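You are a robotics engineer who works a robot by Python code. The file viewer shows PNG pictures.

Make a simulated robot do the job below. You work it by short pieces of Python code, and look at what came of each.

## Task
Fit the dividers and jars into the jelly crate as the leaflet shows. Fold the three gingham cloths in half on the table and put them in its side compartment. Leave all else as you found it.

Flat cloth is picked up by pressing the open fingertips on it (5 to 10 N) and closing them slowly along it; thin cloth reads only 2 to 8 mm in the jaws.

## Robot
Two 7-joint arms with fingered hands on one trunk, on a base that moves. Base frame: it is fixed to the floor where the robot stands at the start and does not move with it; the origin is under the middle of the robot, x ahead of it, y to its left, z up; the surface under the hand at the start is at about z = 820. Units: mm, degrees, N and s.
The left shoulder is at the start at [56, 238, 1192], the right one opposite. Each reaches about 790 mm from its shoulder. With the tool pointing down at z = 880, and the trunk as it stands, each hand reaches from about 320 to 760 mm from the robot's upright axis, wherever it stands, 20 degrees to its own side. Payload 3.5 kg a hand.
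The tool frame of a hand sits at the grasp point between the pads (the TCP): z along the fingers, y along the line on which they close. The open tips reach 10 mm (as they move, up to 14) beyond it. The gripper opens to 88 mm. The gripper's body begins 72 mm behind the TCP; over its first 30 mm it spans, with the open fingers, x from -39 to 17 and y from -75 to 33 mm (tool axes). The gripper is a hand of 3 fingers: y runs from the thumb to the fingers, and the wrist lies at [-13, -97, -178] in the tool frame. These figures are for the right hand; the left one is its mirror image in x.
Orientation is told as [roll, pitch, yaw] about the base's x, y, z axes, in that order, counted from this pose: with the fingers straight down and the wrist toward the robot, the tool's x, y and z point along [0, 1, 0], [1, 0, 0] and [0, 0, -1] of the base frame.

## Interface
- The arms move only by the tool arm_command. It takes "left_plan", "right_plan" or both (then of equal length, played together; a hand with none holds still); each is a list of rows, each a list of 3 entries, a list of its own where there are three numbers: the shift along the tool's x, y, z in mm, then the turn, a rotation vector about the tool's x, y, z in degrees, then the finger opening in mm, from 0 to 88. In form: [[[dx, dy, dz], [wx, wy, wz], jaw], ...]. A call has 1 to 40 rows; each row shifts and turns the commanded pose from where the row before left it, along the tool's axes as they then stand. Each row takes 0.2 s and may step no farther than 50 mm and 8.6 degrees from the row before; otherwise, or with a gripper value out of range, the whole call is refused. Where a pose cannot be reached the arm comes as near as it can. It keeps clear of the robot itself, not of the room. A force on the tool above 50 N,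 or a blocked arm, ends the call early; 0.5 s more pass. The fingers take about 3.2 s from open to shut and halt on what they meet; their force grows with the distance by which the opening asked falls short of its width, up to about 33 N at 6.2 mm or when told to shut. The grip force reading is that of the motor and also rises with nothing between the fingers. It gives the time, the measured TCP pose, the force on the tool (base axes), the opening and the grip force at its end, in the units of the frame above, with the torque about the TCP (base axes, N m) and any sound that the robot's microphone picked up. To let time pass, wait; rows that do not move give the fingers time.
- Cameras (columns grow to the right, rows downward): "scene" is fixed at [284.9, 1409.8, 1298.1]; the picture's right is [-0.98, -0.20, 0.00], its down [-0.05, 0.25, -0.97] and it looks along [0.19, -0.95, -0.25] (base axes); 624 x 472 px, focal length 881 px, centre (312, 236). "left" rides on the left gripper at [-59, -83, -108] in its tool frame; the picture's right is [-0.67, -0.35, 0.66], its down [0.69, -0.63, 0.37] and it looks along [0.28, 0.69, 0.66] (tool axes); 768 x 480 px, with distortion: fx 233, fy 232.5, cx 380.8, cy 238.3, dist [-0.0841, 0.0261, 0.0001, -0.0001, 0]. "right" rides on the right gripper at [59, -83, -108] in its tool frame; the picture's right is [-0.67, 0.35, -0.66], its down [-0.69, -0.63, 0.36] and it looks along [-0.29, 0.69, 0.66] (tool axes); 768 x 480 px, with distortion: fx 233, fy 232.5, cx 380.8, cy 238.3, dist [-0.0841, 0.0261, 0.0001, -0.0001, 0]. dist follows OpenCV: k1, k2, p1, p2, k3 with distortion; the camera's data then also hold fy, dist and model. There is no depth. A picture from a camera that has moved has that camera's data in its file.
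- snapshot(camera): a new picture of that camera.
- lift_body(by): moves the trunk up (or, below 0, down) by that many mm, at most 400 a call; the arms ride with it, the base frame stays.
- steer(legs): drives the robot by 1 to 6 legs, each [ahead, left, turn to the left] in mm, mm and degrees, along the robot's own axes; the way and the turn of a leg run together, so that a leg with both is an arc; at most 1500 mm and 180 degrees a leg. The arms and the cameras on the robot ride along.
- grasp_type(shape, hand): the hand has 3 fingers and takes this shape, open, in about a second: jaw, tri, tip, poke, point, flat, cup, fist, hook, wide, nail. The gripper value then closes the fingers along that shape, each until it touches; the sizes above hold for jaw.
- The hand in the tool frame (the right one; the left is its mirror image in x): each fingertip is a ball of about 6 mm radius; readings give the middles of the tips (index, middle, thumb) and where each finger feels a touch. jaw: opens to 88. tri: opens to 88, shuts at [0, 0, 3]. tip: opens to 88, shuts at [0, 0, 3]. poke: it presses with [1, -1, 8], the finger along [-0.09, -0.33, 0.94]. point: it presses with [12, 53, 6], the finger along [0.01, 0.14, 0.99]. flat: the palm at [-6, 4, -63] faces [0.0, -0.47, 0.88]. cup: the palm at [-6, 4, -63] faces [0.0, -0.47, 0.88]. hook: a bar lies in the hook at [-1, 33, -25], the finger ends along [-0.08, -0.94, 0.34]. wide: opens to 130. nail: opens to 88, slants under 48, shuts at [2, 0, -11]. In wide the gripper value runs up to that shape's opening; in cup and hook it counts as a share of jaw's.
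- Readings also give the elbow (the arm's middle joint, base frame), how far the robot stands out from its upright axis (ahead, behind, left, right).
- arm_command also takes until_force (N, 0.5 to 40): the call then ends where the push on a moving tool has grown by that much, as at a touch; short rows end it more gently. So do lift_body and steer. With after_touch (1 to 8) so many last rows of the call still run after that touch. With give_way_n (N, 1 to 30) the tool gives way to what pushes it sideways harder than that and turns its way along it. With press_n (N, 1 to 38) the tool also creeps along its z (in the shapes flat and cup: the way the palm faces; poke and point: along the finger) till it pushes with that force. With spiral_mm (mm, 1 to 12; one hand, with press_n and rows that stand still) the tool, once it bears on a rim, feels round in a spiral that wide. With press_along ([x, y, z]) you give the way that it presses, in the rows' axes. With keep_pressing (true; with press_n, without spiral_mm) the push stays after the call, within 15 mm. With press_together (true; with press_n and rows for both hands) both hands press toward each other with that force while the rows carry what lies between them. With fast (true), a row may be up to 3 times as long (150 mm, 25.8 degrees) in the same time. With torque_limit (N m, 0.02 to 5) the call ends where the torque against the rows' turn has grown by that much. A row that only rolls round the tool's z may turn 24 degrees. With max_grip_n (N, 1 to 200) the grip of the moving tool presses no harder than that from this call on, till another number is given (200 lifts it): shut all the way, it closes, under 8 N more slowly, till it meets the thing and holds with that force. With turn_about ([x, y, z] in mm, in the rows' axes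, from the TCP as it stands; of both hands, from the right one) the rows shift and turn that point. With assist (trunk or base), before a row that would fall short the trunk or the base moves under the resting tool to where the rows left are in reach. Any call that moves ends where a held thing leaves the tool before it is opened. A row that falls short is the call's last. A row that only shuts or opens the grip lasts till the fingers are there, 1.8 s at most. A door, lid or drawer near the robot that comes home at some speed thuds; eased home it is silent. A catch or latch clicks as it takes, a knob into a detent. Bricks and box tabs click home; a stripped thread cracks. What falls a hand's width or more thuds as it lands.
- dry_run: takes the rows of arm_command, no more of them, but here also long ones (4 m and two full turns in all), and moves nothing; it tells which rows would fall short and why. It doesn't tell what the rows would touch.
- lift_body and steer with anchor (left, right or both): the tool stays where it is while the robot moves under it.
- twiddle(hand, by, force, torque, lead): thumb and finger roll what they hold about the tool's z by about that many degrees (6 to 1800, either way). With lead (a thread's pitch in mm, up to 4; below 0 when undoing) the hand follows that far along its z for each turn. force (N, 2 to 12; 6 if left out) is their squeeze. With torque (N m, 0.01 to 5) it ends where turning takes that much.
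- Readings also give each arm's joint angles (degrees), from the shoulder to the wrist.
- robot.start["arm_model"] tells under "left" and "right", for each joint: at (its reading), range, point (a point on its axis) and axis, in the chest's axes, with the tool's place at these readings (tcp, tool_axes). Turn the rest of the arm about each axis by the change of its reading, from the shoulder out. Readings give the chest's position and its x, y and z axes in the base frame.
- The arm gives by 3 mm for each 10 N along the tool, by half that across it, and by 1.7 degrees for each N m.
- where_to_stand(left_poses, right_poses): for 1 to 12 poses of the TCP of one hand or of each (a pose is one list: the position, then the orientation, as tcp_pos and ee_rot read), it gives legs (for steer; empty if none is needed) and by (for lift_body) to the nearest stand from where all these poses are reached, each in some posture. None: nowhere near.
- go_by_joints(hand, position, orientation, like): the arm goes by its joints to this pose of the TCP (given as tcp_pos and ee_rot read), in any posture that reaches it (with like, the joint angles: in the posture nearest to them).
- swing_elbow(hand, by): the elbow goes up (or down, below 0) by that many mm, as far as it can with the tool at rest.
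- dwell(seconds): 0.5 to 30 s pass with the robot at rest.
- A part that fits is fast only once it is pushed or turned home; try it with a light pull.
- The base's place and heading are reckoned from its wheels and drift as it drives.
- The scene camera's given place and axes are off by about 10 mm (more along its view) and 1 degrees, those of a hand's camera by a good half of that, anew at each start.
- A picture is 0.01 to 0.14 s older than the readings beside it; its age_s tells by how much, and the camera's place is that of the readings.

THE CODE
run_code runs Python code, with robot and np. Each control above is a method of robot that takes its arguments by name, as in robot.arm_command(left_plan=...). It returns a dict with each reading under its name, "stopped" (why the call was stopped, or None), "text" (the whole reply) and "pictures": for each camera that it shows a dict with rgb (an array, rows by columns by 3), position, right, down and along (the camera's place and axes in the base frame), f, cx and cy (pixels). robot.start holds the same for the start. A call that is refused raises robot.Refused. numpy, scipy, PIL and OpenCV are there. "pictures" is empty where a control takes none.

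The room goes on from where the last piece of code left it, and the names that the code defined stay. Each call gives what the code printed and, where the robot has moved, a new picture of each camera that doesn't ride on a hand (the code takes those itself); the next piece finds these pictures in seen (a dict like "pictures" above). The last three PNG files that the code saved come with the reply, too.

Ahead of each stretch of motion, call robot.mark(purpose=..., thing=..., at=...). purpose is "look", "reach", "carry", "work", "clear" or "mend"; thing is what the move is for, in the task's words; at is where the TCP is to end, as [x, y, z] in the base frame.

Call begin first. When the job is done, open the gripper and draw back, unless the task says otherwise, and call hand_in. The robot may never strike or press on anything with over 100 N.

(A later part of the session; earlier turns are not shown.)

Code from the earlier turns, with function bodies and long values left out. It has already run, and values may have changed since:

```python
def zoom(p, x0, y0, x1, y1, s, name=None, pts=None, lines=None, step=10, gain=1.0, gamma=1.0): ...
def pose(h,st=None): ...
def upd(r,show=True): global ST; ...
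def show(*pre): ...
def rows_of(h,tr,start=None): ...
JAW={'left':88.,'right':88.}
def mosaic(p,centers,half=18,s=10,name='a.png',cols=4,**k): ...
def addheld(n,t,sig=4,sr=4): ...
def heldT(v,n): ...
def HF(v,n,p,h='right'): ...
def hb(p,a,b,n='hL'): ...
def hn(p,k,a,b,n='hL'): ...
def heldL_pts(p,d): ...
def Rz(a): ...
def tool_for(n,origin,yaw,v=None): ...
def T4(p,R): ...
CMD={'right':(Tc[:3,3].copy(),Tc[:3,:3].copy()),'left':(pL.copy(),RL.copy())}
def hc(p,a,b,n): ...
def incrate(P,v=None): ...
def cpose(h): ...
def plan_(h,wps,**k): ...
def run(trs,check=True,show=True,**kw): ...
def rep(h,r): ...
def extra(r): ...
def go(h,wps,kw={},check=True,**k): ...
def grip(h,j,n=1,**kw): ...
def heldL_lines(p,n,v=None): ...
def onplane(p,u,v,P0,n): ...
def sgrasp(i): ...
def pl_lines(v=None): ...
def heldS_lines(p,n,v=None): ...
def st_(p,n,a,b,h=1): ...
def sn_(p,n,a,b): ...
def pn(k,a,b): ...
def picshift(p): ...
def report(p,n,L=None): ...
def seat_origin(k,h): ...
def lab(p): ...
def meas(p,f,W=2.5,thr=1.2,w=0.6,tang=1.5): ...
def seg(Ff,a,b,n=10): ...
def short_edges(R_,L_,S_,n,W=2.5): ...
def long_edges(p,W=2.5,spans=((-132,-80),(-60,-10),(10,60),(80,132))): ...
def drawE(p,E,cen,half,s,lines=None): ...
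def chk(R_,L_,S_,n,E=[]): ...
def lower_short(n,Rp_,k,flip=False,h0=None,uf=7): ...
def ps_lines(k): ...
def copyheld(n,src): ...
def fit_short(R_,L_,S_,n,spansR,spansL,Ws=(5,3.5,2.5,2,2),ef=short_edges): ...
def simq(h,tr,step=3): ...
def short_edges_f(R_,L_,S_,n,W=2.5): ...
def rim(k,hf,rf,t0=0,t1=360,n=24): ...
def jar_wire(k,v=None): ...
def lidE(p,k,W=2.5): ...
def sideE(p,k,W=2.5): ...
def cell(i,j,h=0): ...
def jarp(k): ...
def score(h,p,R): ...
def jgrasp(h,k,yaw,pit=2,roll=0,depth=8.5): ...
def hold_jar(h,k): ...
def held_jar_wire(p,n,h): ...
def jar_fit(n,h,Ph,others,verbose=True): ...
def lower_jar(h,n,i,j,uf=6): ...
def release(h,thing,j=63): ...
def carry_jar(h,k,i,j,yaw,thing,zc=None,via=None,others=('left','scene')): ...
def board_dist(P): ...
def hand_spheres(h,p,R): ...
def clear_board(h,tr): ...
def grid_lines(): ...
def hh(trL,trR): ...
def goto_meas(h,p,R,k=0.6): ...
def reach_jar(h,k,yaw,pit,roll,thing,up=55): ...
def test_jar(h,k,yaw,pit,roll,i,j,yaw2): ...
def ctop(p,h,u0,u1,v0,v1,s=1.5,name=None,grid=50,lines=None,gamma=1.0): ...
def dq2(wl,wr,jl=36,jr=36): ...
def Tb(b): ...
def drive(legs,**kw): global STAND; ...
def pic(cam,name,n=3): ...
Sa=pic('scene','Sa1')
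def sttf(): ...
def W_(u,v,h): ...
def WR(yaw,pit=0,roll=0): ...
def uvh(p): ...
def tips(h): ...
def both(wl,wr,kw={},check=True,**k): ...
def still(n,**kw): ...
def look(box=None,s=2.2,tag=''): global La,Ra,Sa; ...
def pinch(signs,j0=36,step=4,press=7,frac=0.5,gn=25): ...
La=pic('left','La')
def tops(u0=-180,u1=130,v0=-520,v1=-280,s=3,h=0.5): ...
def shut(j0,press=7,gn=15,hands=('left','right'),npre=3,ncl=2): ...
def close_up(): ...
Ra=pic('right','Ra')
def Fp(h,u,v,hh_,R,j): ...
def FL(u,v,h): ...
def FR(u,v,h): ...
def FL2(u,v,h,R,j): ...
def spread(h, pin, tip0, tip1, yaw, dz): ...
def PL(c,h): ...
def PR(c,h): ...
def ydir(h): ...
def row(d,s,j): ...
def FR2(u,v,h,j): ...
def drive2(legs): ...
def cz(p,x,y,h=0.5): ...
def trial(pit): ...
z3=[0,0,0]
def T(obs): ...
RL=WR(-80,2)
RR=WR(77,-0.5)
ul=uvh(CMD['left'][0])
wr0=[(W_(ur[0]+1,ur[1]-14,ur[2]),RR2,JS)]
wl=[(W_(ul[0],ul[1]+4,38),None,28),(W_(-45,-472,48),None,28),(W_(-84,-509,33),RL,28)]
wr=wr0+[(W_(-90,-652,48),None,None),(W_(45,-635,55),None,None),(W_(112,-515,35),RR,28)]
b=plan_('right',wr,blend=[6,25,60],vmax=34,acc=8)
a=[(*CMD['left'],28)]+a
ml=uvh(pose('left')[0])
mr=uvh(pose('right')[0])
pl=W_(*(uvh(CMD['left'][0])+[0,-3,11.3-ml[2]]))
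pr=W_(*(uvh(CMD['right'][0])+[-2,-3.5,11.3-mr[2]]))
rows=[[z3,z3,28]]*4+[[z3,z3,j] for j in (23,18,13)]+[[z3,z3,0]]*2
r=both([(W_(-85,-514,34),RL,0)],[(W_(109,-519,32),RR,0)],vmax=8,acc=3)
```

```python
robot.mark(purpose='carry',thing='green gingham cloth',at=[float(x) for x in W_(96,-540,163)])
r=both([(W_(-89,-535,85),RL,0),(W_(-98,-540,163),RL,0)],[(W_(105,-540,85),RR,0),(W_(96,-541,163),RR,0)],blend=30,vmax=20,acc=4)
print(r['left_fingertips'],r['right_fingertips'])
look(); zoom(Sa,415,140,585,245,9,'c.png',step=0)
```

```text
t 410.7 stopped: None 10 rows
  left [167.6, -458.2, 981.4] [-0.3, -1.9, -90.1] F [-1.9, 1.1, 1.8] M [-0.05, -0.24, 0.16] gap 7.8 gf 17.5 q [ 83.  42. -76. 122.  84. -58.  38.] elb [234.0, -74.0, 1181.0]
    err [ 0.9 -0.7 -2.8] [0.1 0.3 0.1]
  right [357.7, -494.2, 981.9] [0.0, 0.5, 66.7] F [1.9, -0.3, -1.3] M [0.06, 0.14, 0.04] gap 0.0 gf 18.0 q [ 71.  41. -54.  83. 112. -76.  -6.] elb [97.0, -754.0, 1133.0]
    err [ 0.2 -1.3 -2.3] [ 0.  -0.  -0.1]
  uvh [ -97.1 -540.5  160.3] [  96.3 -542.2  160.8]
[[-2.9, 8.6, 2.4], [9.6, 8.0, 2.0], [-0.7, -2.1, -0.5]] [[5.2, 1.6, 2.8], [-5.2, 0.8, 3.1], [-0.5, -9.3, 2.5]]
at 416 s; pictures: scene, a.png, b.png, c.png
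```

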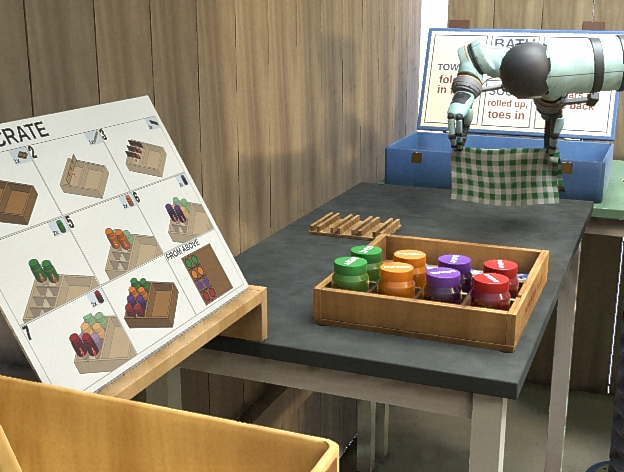

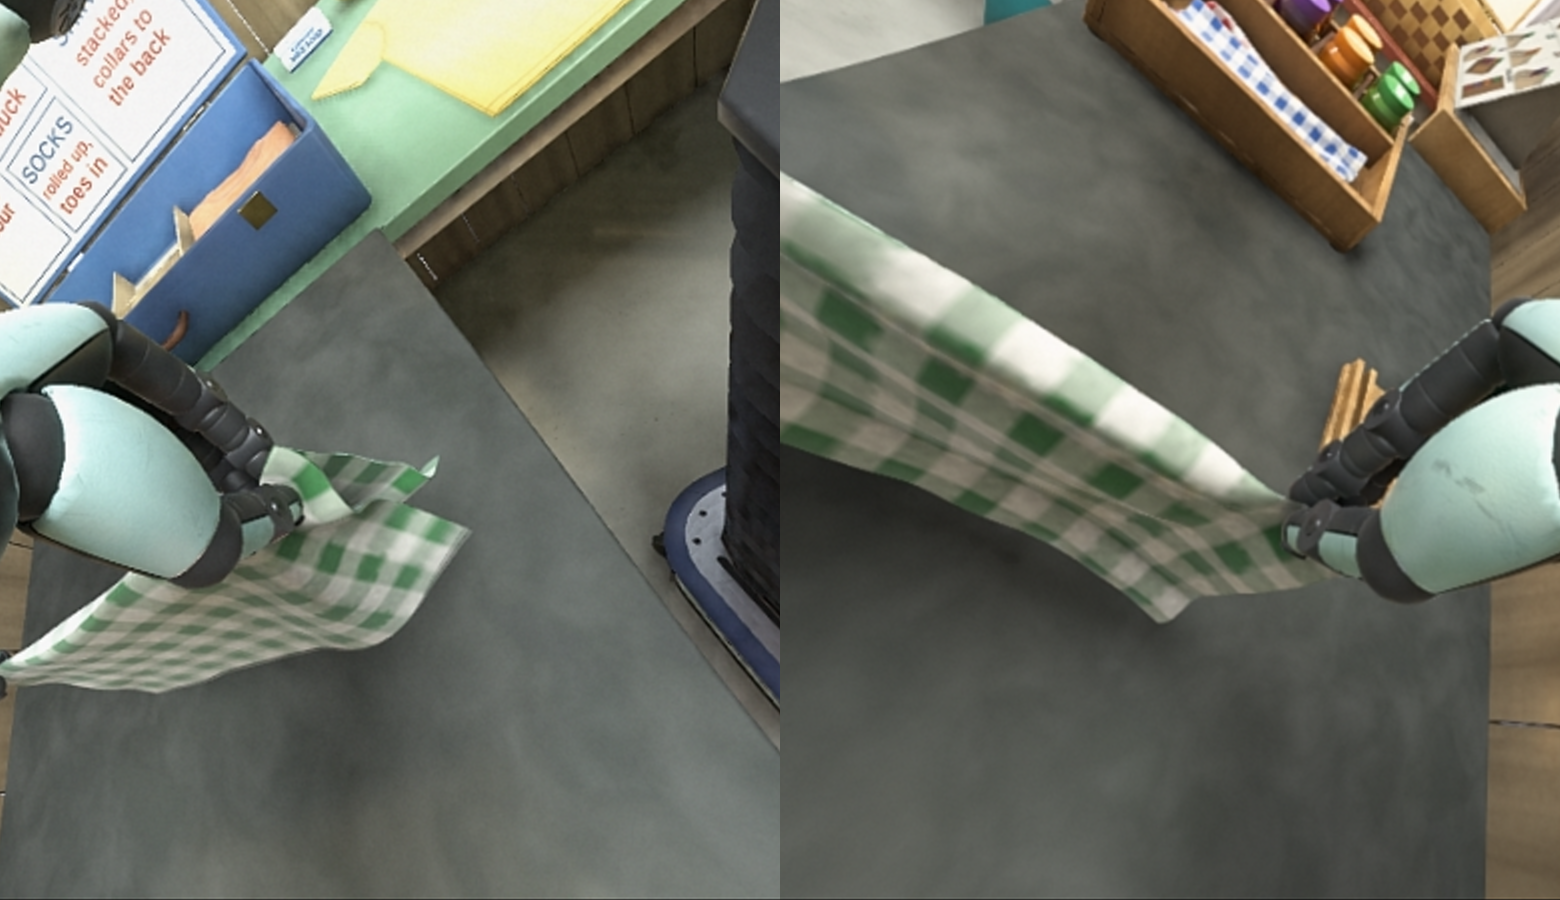

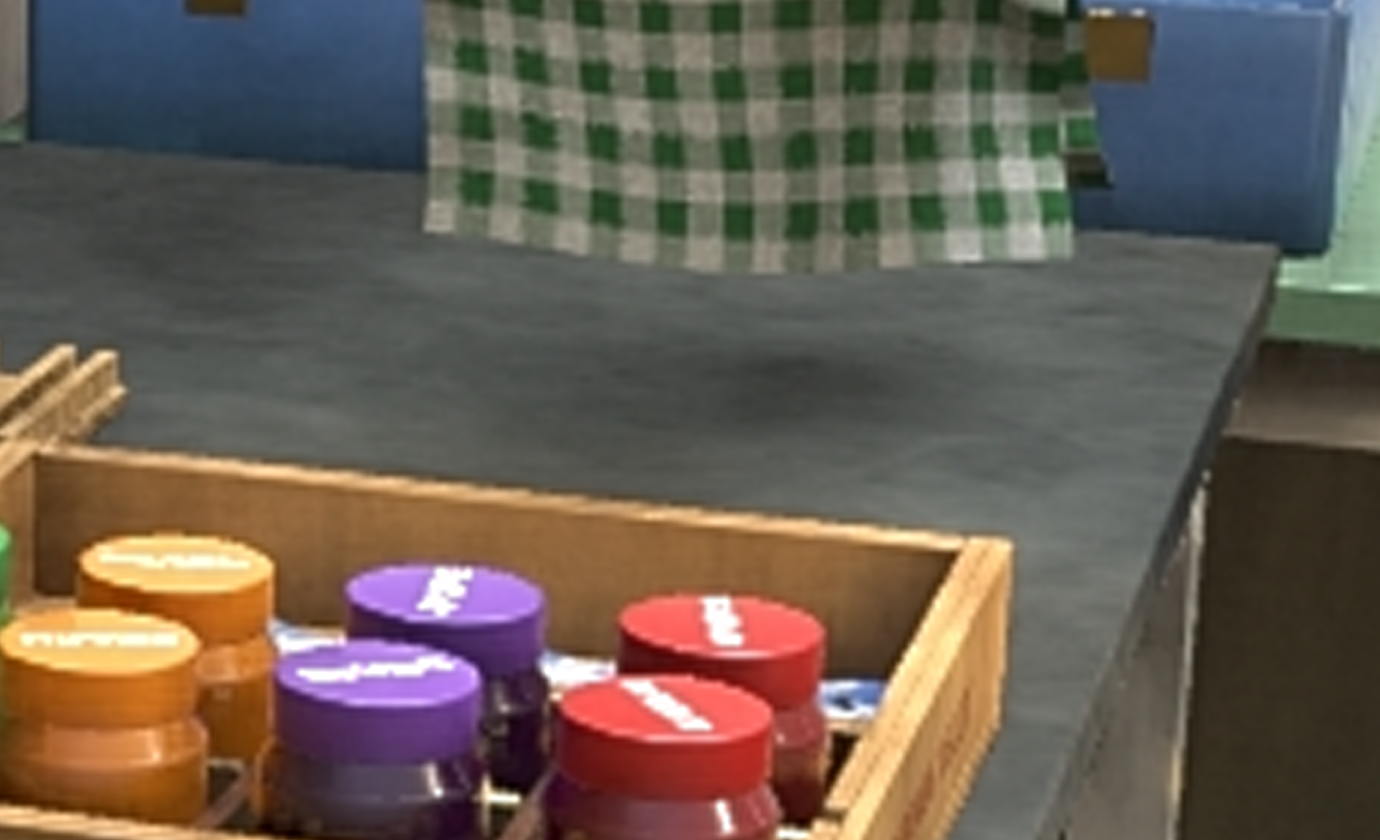

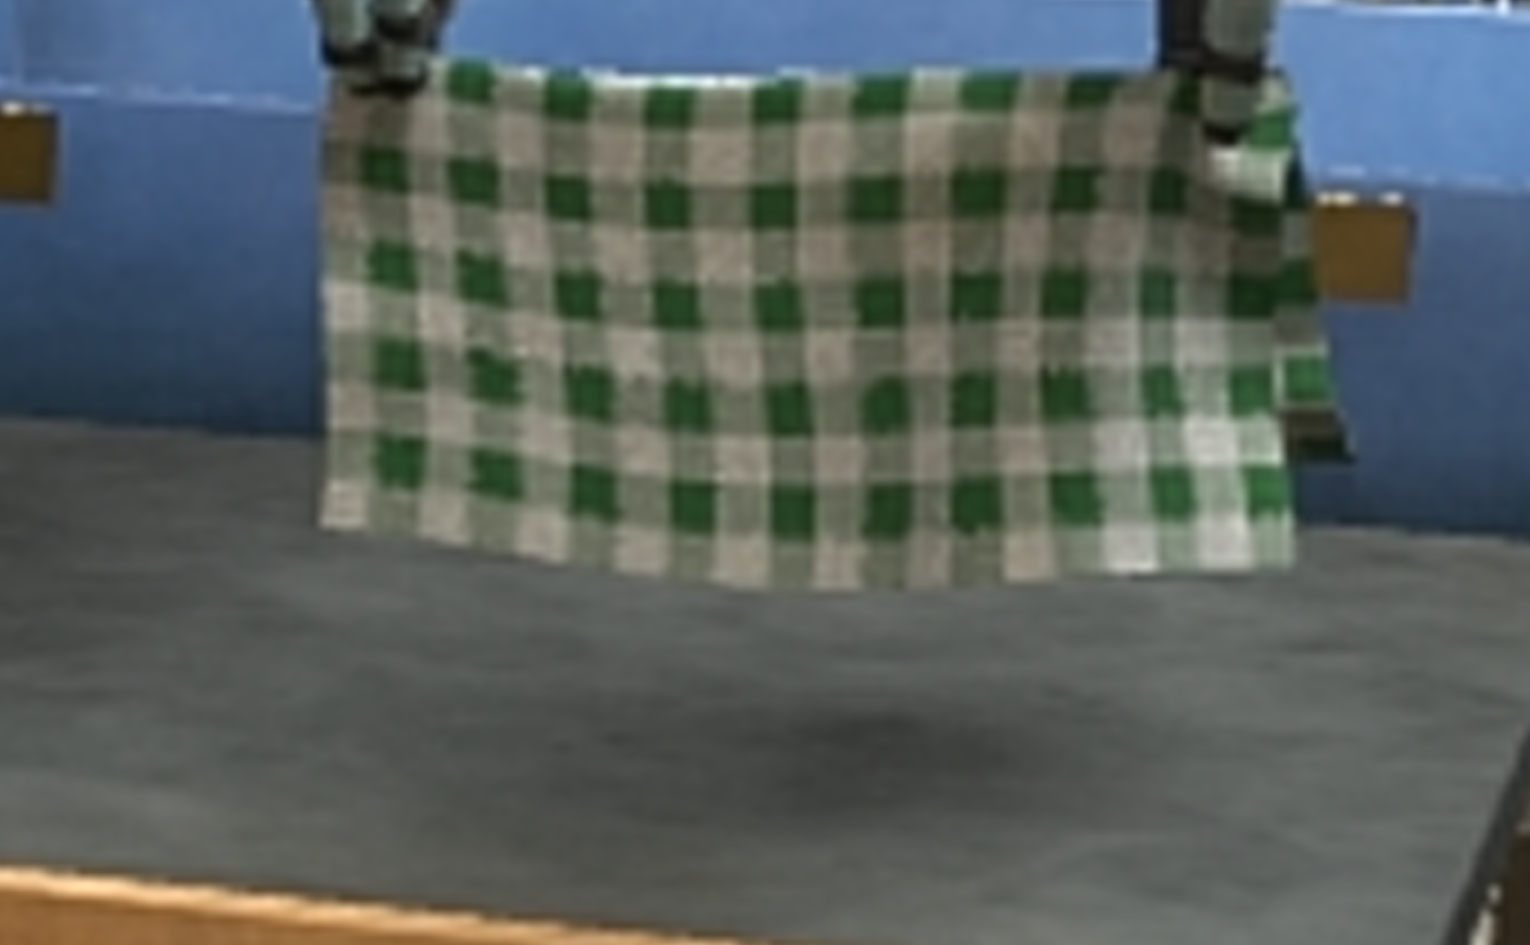

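```python
robot.mark(purpose='carry',thing='green gingham cloth',at=[float(x) for x in W_(96,-232,161)])
r=drive2([[-2,310,0]])
look(); tops(-170,170,-200,100,2.5,h=56)
```

```text
t 418.9 None base [-105.9, -41.8, -10.2] [-440.2 -179.3] [580.0, 260.0, 400.0, 430.0]
  right [413.4, -189.1, 981.8] [0.0, 0.3, 66.7] F [1.2, -1.1, -0.3] M [0.36, 0.23, 0.19] gap 0.0 gf 17.8 q [ 71.  41. -54.  83. 112. -76.  -6.] elb [153.0, -447.0, 1133.0]
   cmd-meas [0.9 5.1 2.4] [-0.2  0.1  0.3]
  left [223.2, -153.3, 981.5] [-0.3, -1.8, -90.1] F [0.0, 1.6, 0.6] M [-0.13, 0.13, 0.17] gap 7.8 gf 18.0 q [ 83.  42. -76. 122.  84. -58.  38.] elb [291.0, 233.0, 1181.0]
   cmd-meas [0.2 4.1 2.7] [-0.2 -0.3  0.1]
[ -96.6 -230.6  160.4] [  97.  -232.   160.7] 5
at 424 s; pictures: scene, a.png, b.png, c.png
```

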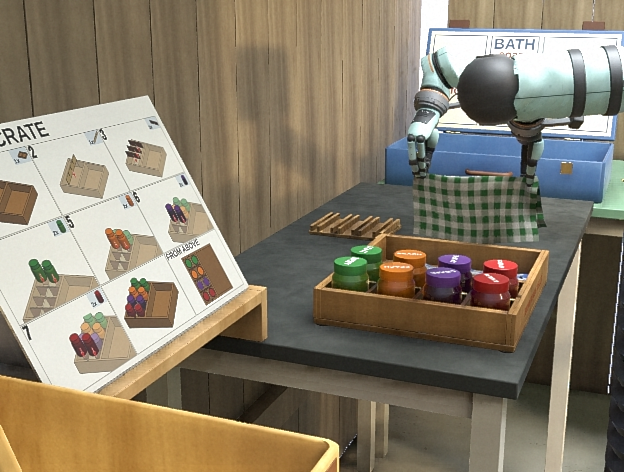

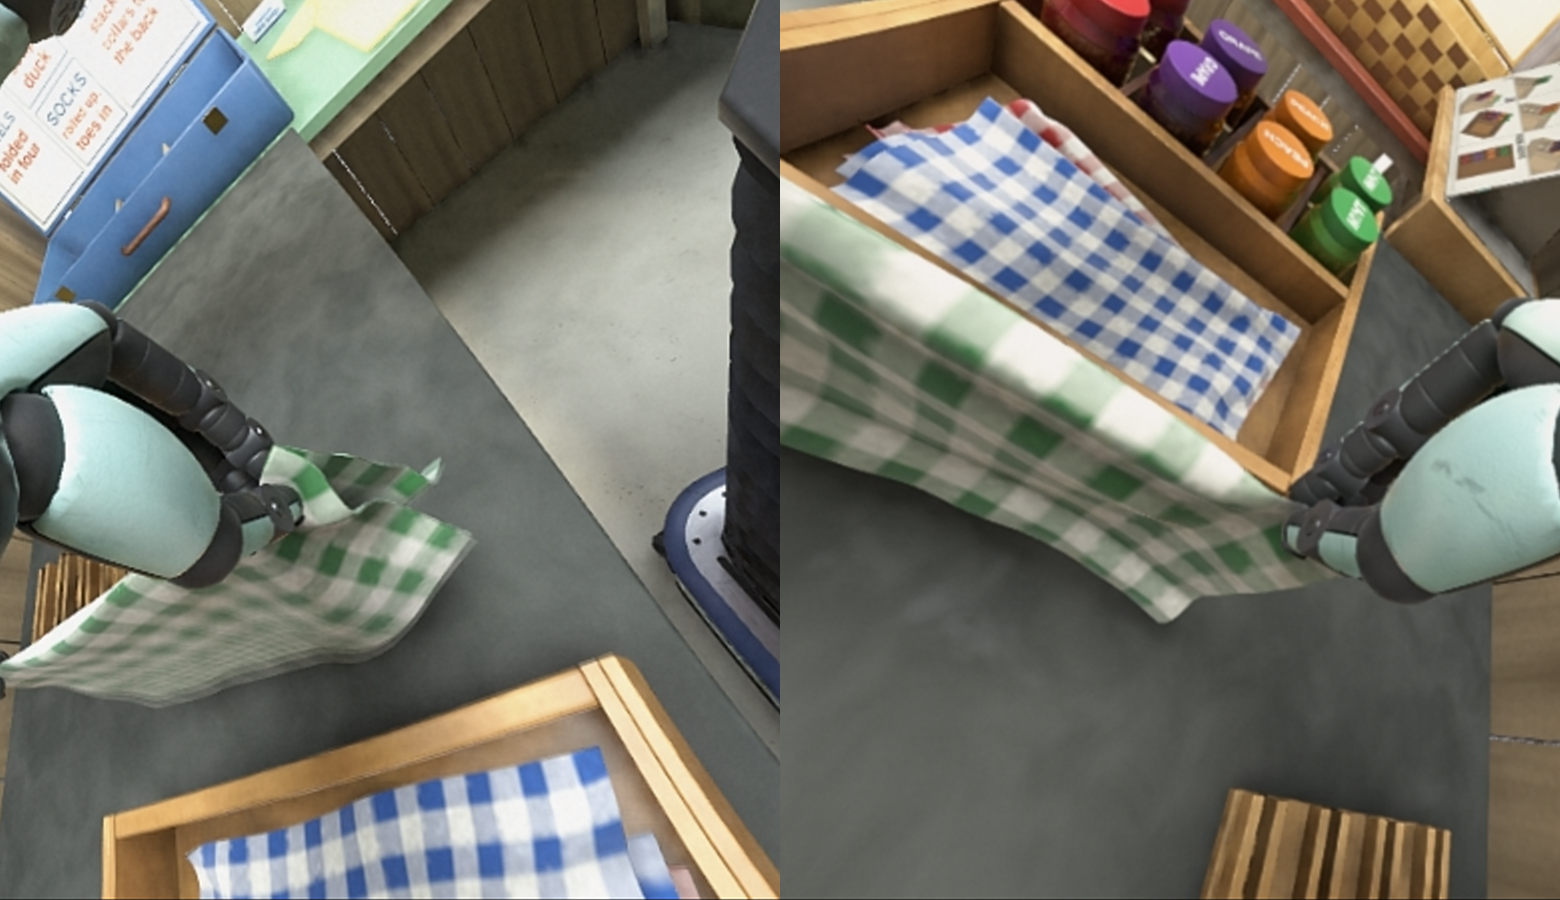

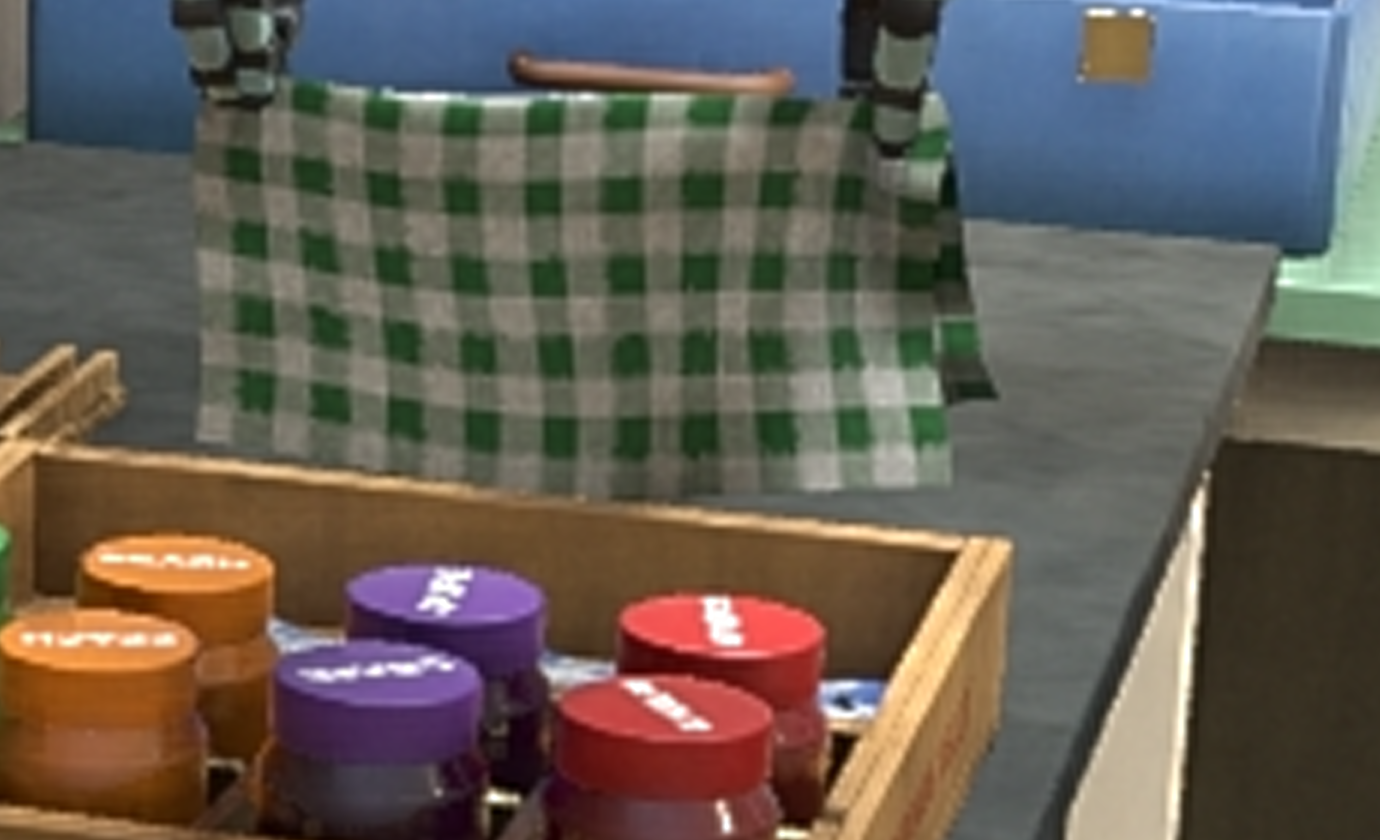

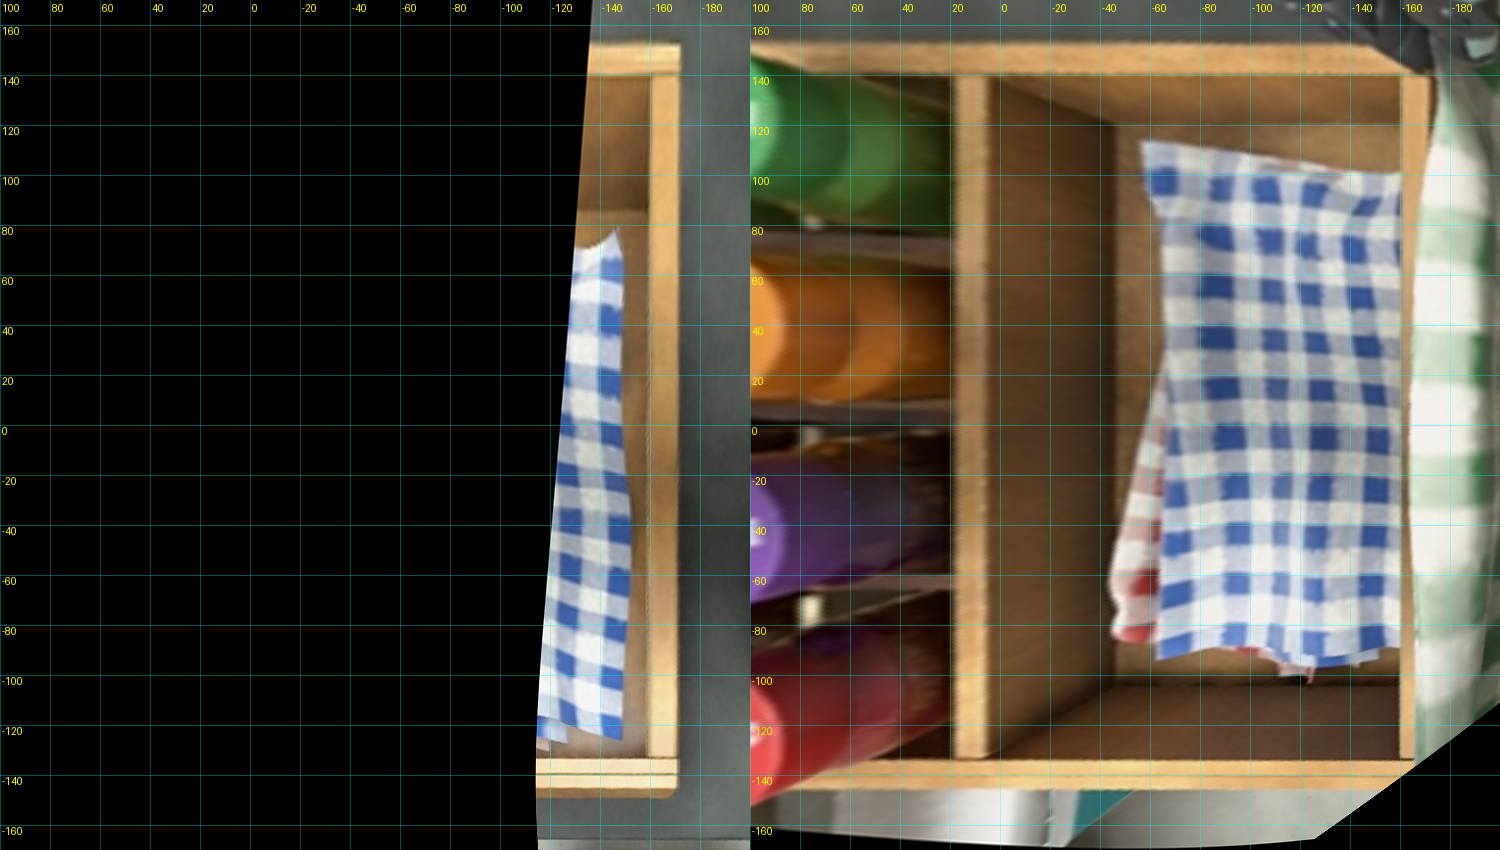

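```python
P=[(-205,157),(-130,128),(-71,90),(-52,64),(-45.5,39.5)]
wl=[(W_(-94,v,h),RL,0) for v,h in P]; wr=[(W_(101,v,h),RR,0) for v,h in P]
robot.mark(purpose='carry',thing='green gingham cloth',at=[float(x) for x in wr[-1][0]])
r=both(wl,wr,blend=25,vmax=18,acc=4)
print(r['left_fingertips'],r['right_fingertips'])
look(); tops(-170,170,-200,100,2.5,h=26)
```

```text
t 429.3 stopped: None 15 rows
  left [259.0, 30.5, 857.8] [-0.3, -1.9, -90.1] F [-2.0, 0.9, 0.5] M [-0.08, -0.1, 0.29] gap 7.8 gf 17.7 q [ 57.  69. -80. 124.  85. -37.  -6.] elb [205.0, 390.0, 1144.0]
    err [ 0.5  2.  -2.9] [0.1 0.3 0.1]
  right [451.0, -4.8, 857.4] [0.0, 0.5, 66.7] F [2.3, -0.6, 0.6] M [-0.06, 0.27, 0.27] gap 0.0 gf 18.6 q [ 74.   2. -59.  41.  97. -60. -20.] elb [186.0, -256.0, 1087.0]
    err [ 0.6  1.4 -3.3] [ 0.  -0.  -0.1]
  uvh [-94.  -43.3  36.7] [101.2 -44.   36.3]
[[-2.9, 8.6, 2.4], [9.6, 8.0, 2.0], [-0.7, -2.1, -0.5]] [[5.2, 1.6, 2.8], [-5.2, 0.8, 3.1], [-0.5, -9.3, 2.5]]
at 432 s; pictures: scene, a.png, b.png, c.png
```

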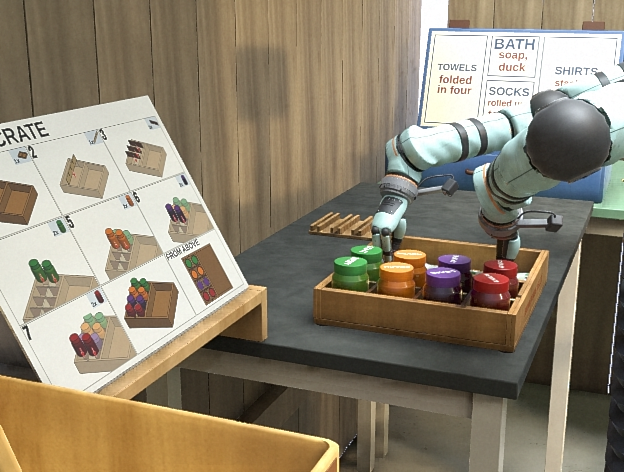

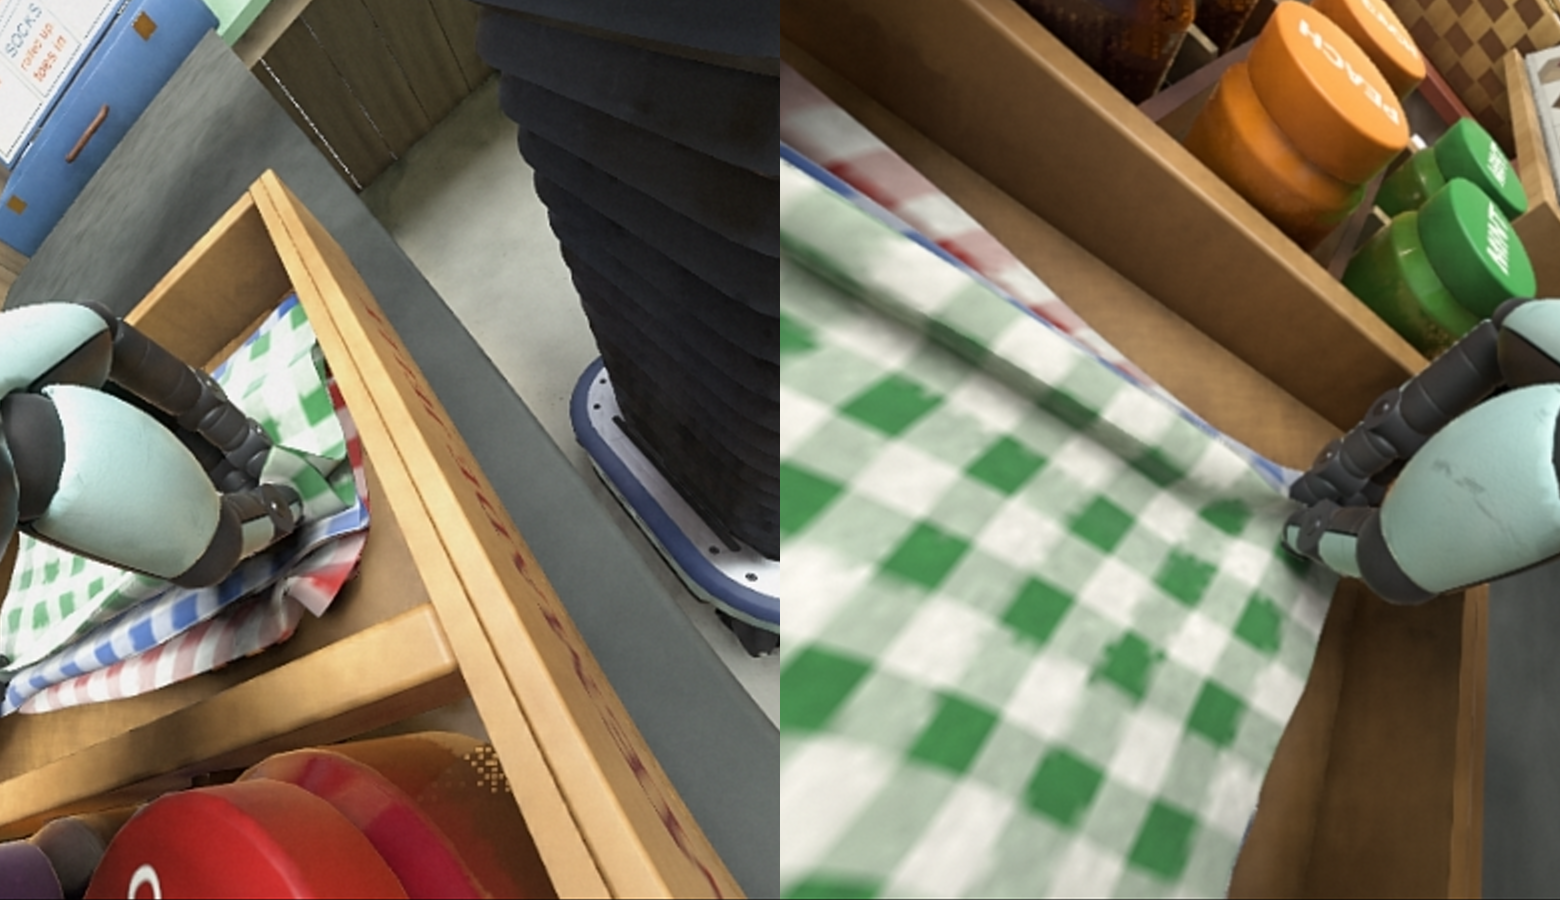

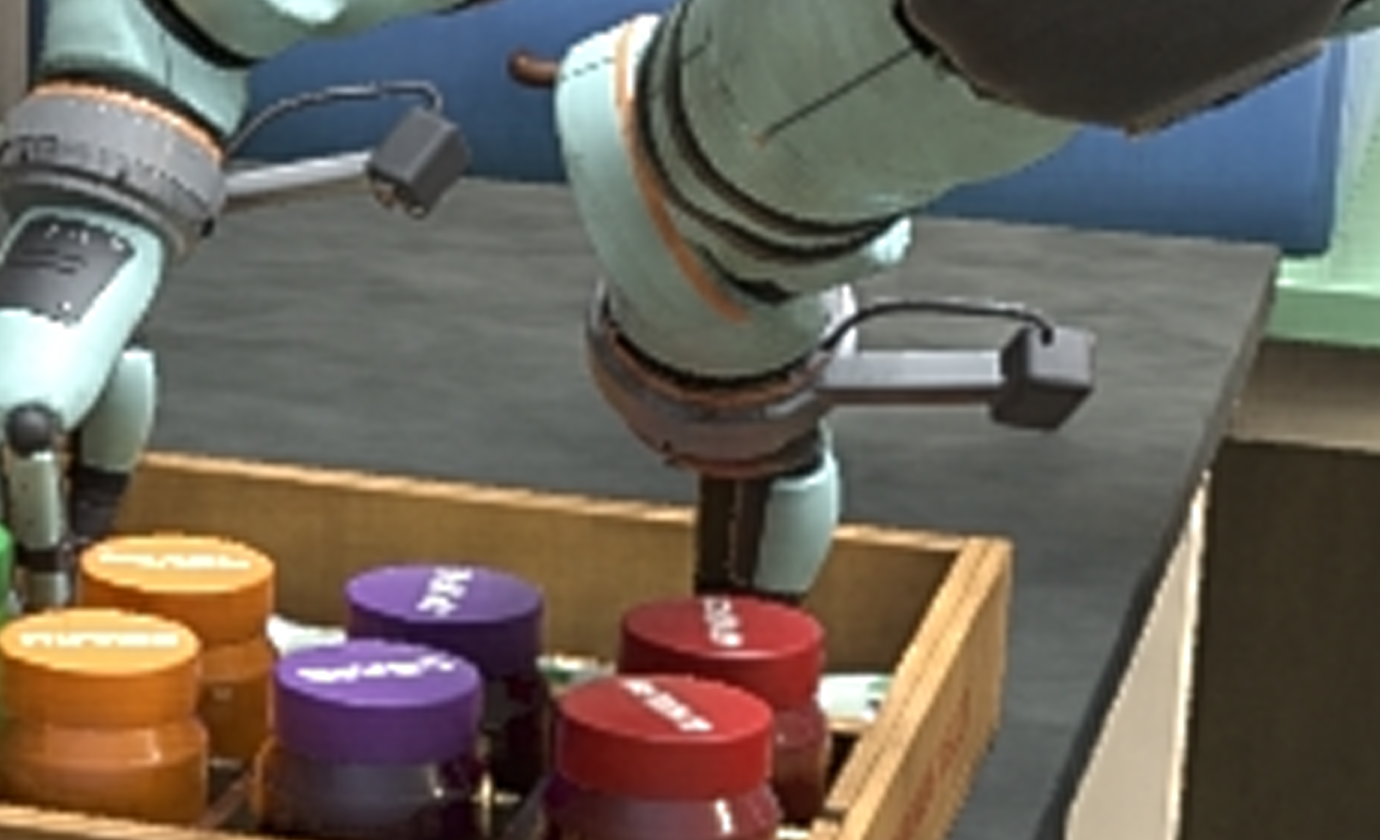

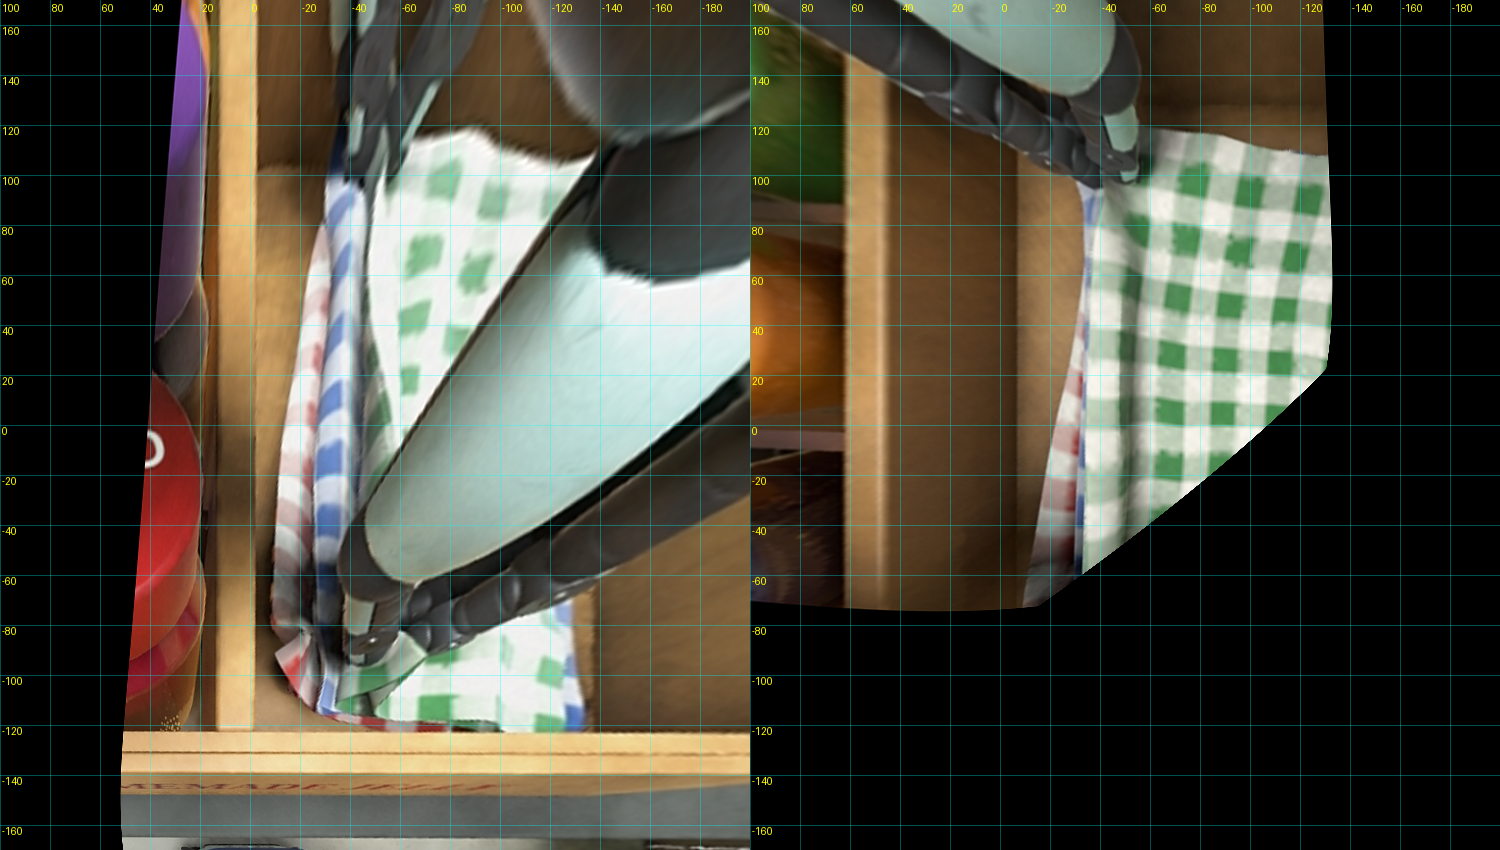

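```python
robot.mark(purpose='clear',thing='green gingham cloth',at=[float(x) for x in W_(101,-100,135)])
wl=[(W_(-94,-45.5,40.5),RL,20),(W_(-94,-47,80),RL,24),(W_(-94,-100,135),RL,34)]
wr=[(W_(101,-45.5,40.5),RR,20),(W_(101,-47,80),RR,24),(W_(101,-100,135),RR,34)]
r=both(wl,wr,blend=[0,25],vmax=20,acc=5,jrate=5)
look(); tops(-170,170,-200,100,2.5,h=24)
```

```text
t 435.4 stopped: None 12 rows
  left [249.8, -23.4, 953.0] [-0.3, -1.9, -90.1] F [1.4, 1.2, 0.8] M [-0.24, 0.26, -0.08] gap 31.5 gf 0.1 q [ 72.  66. -76. 131.  90. -48.  14.] elb [237.0, 360.0, 1186.0]
    err [ 0.9  1.8 -3.2] [0.1 0.3 0.1]
  right [441.1, -58.5, 953.3] [-0.1, 0.5, 66.7] F [0.5, 0.2, -0.2] M [-0.02, 0.11, 0.05] gap 33.0 gf 0.1 q [ 77.  20. -59.  66. 103. -71.  -4.] elb [195.0, -340.0, 1124.0]
    err [ 0.3  1.3 -2.9] [-0.  -0.1 -0.1]
  uvh [-93.5 -98.  131.9] [101.  -98.6 132.2]
at 435 s; pictures: scene, a.png, b.png, c.png
```

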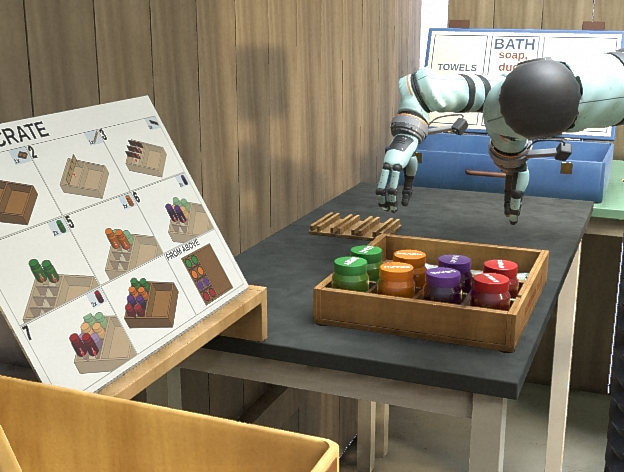

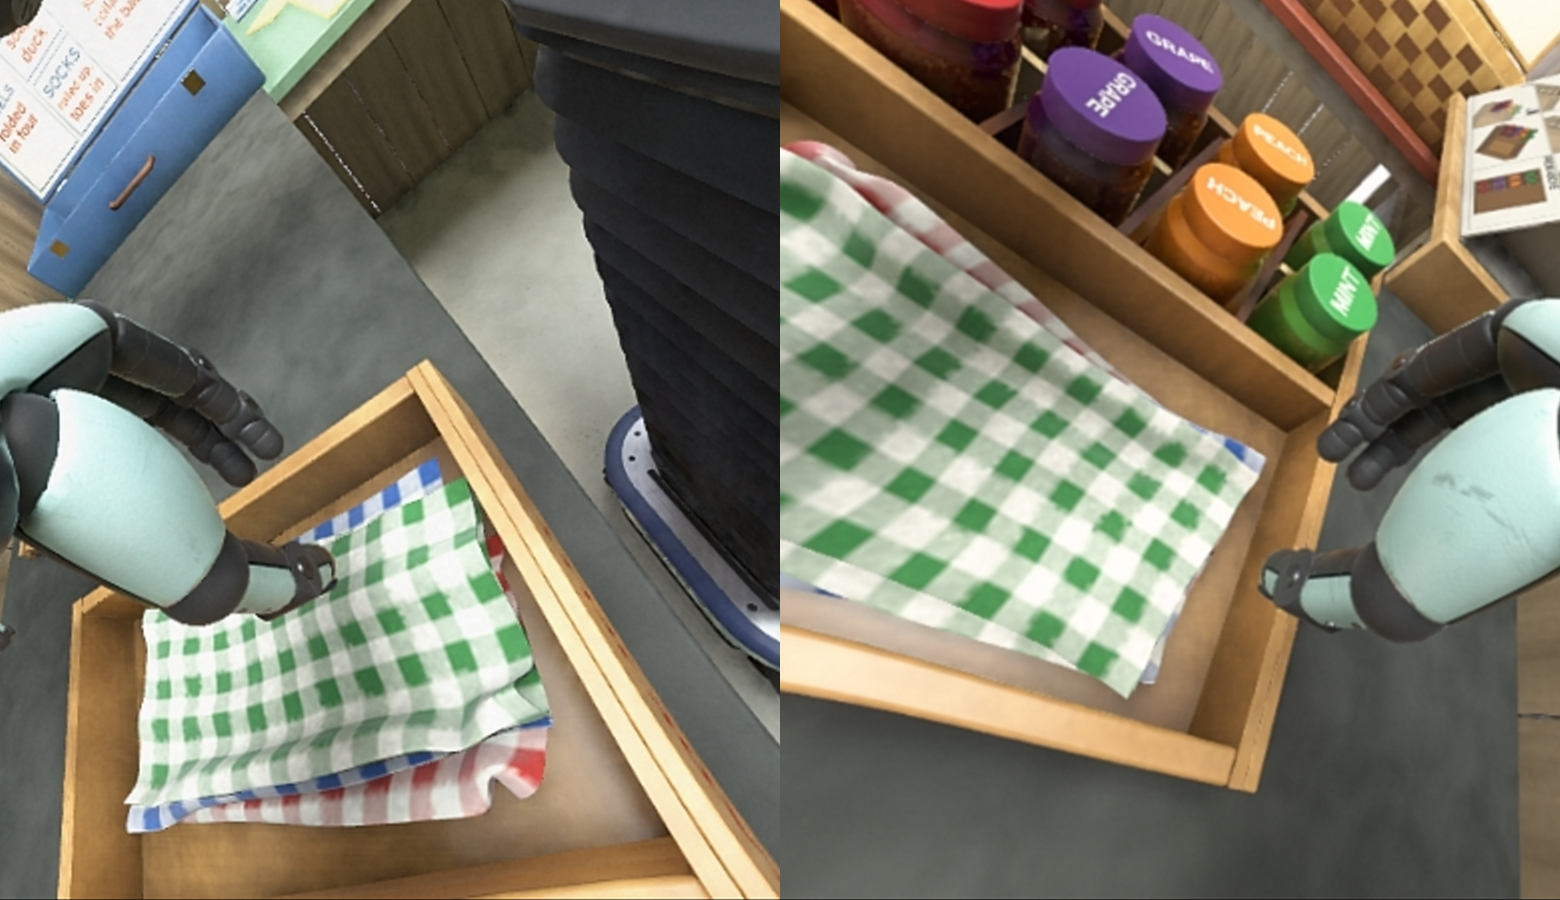

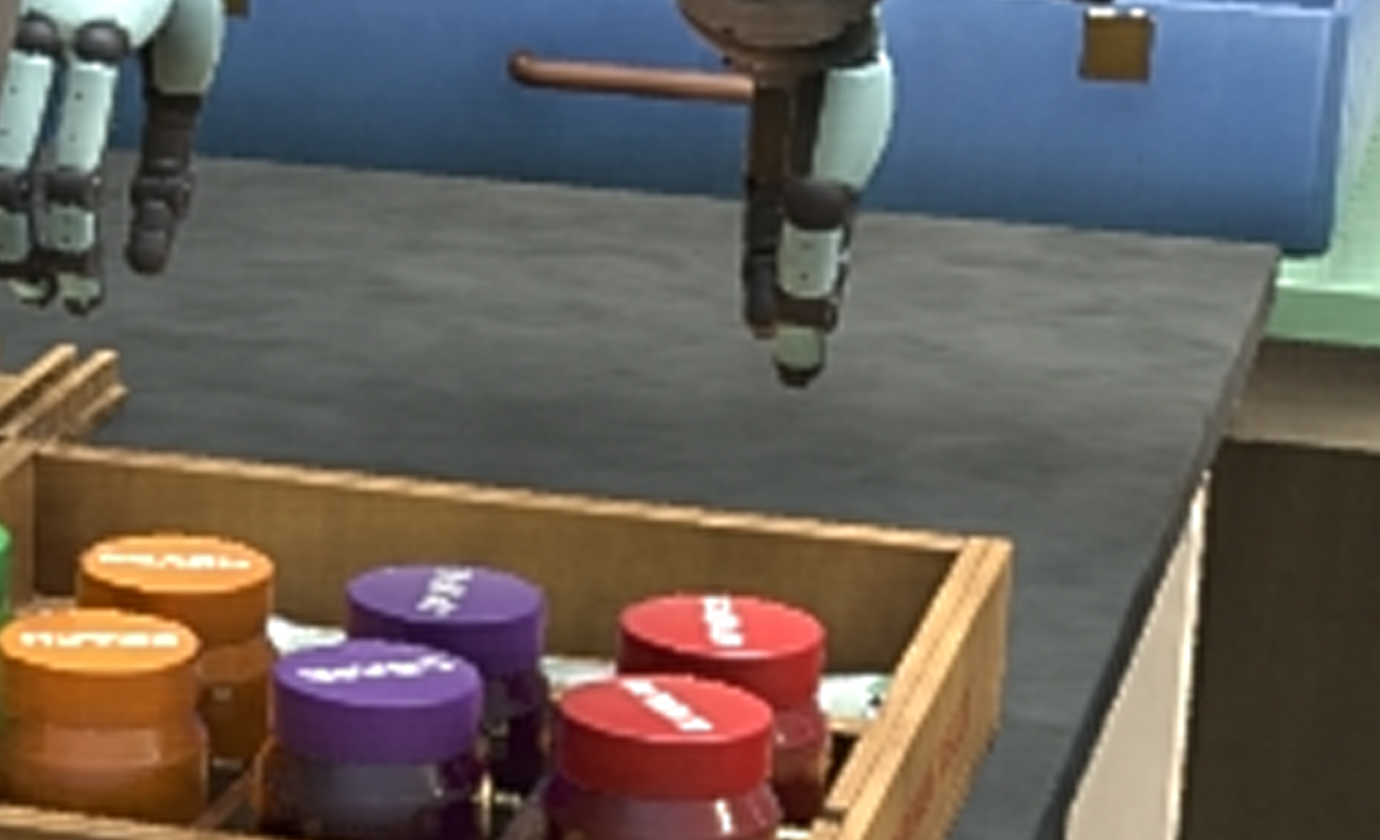

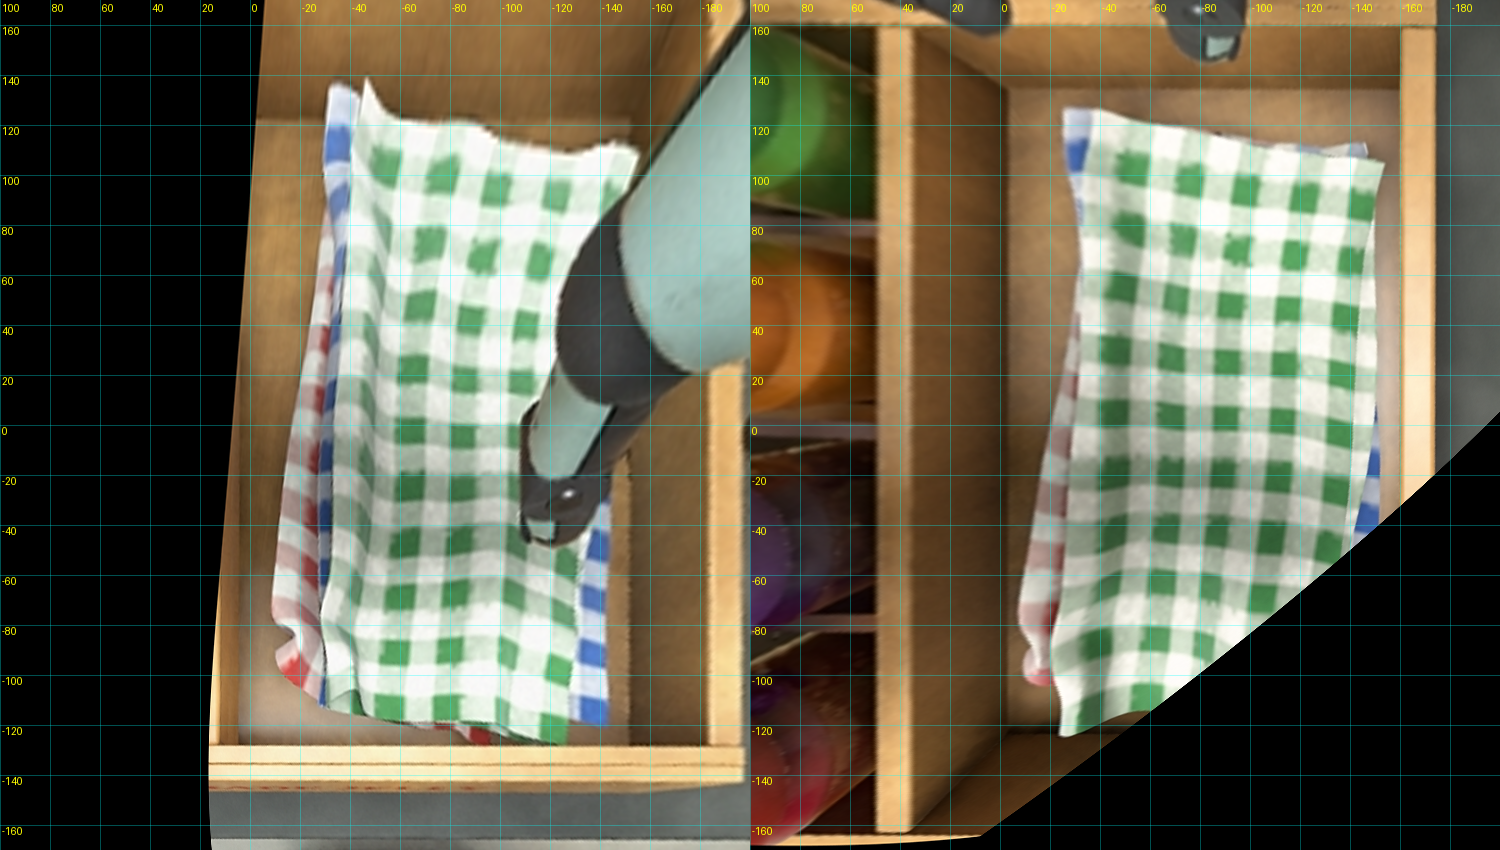

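```python
zoom(La,295,240,545,460,6,'a.png',step=0)
zoom(Ra,60,80,370,400,4.4,'b.png',step=0)
zoom(Sa,0,90,260,400,4.4,'c.png',step=0)
```

```text
at 435 s; pictures: a.png, b.png, c.png
```

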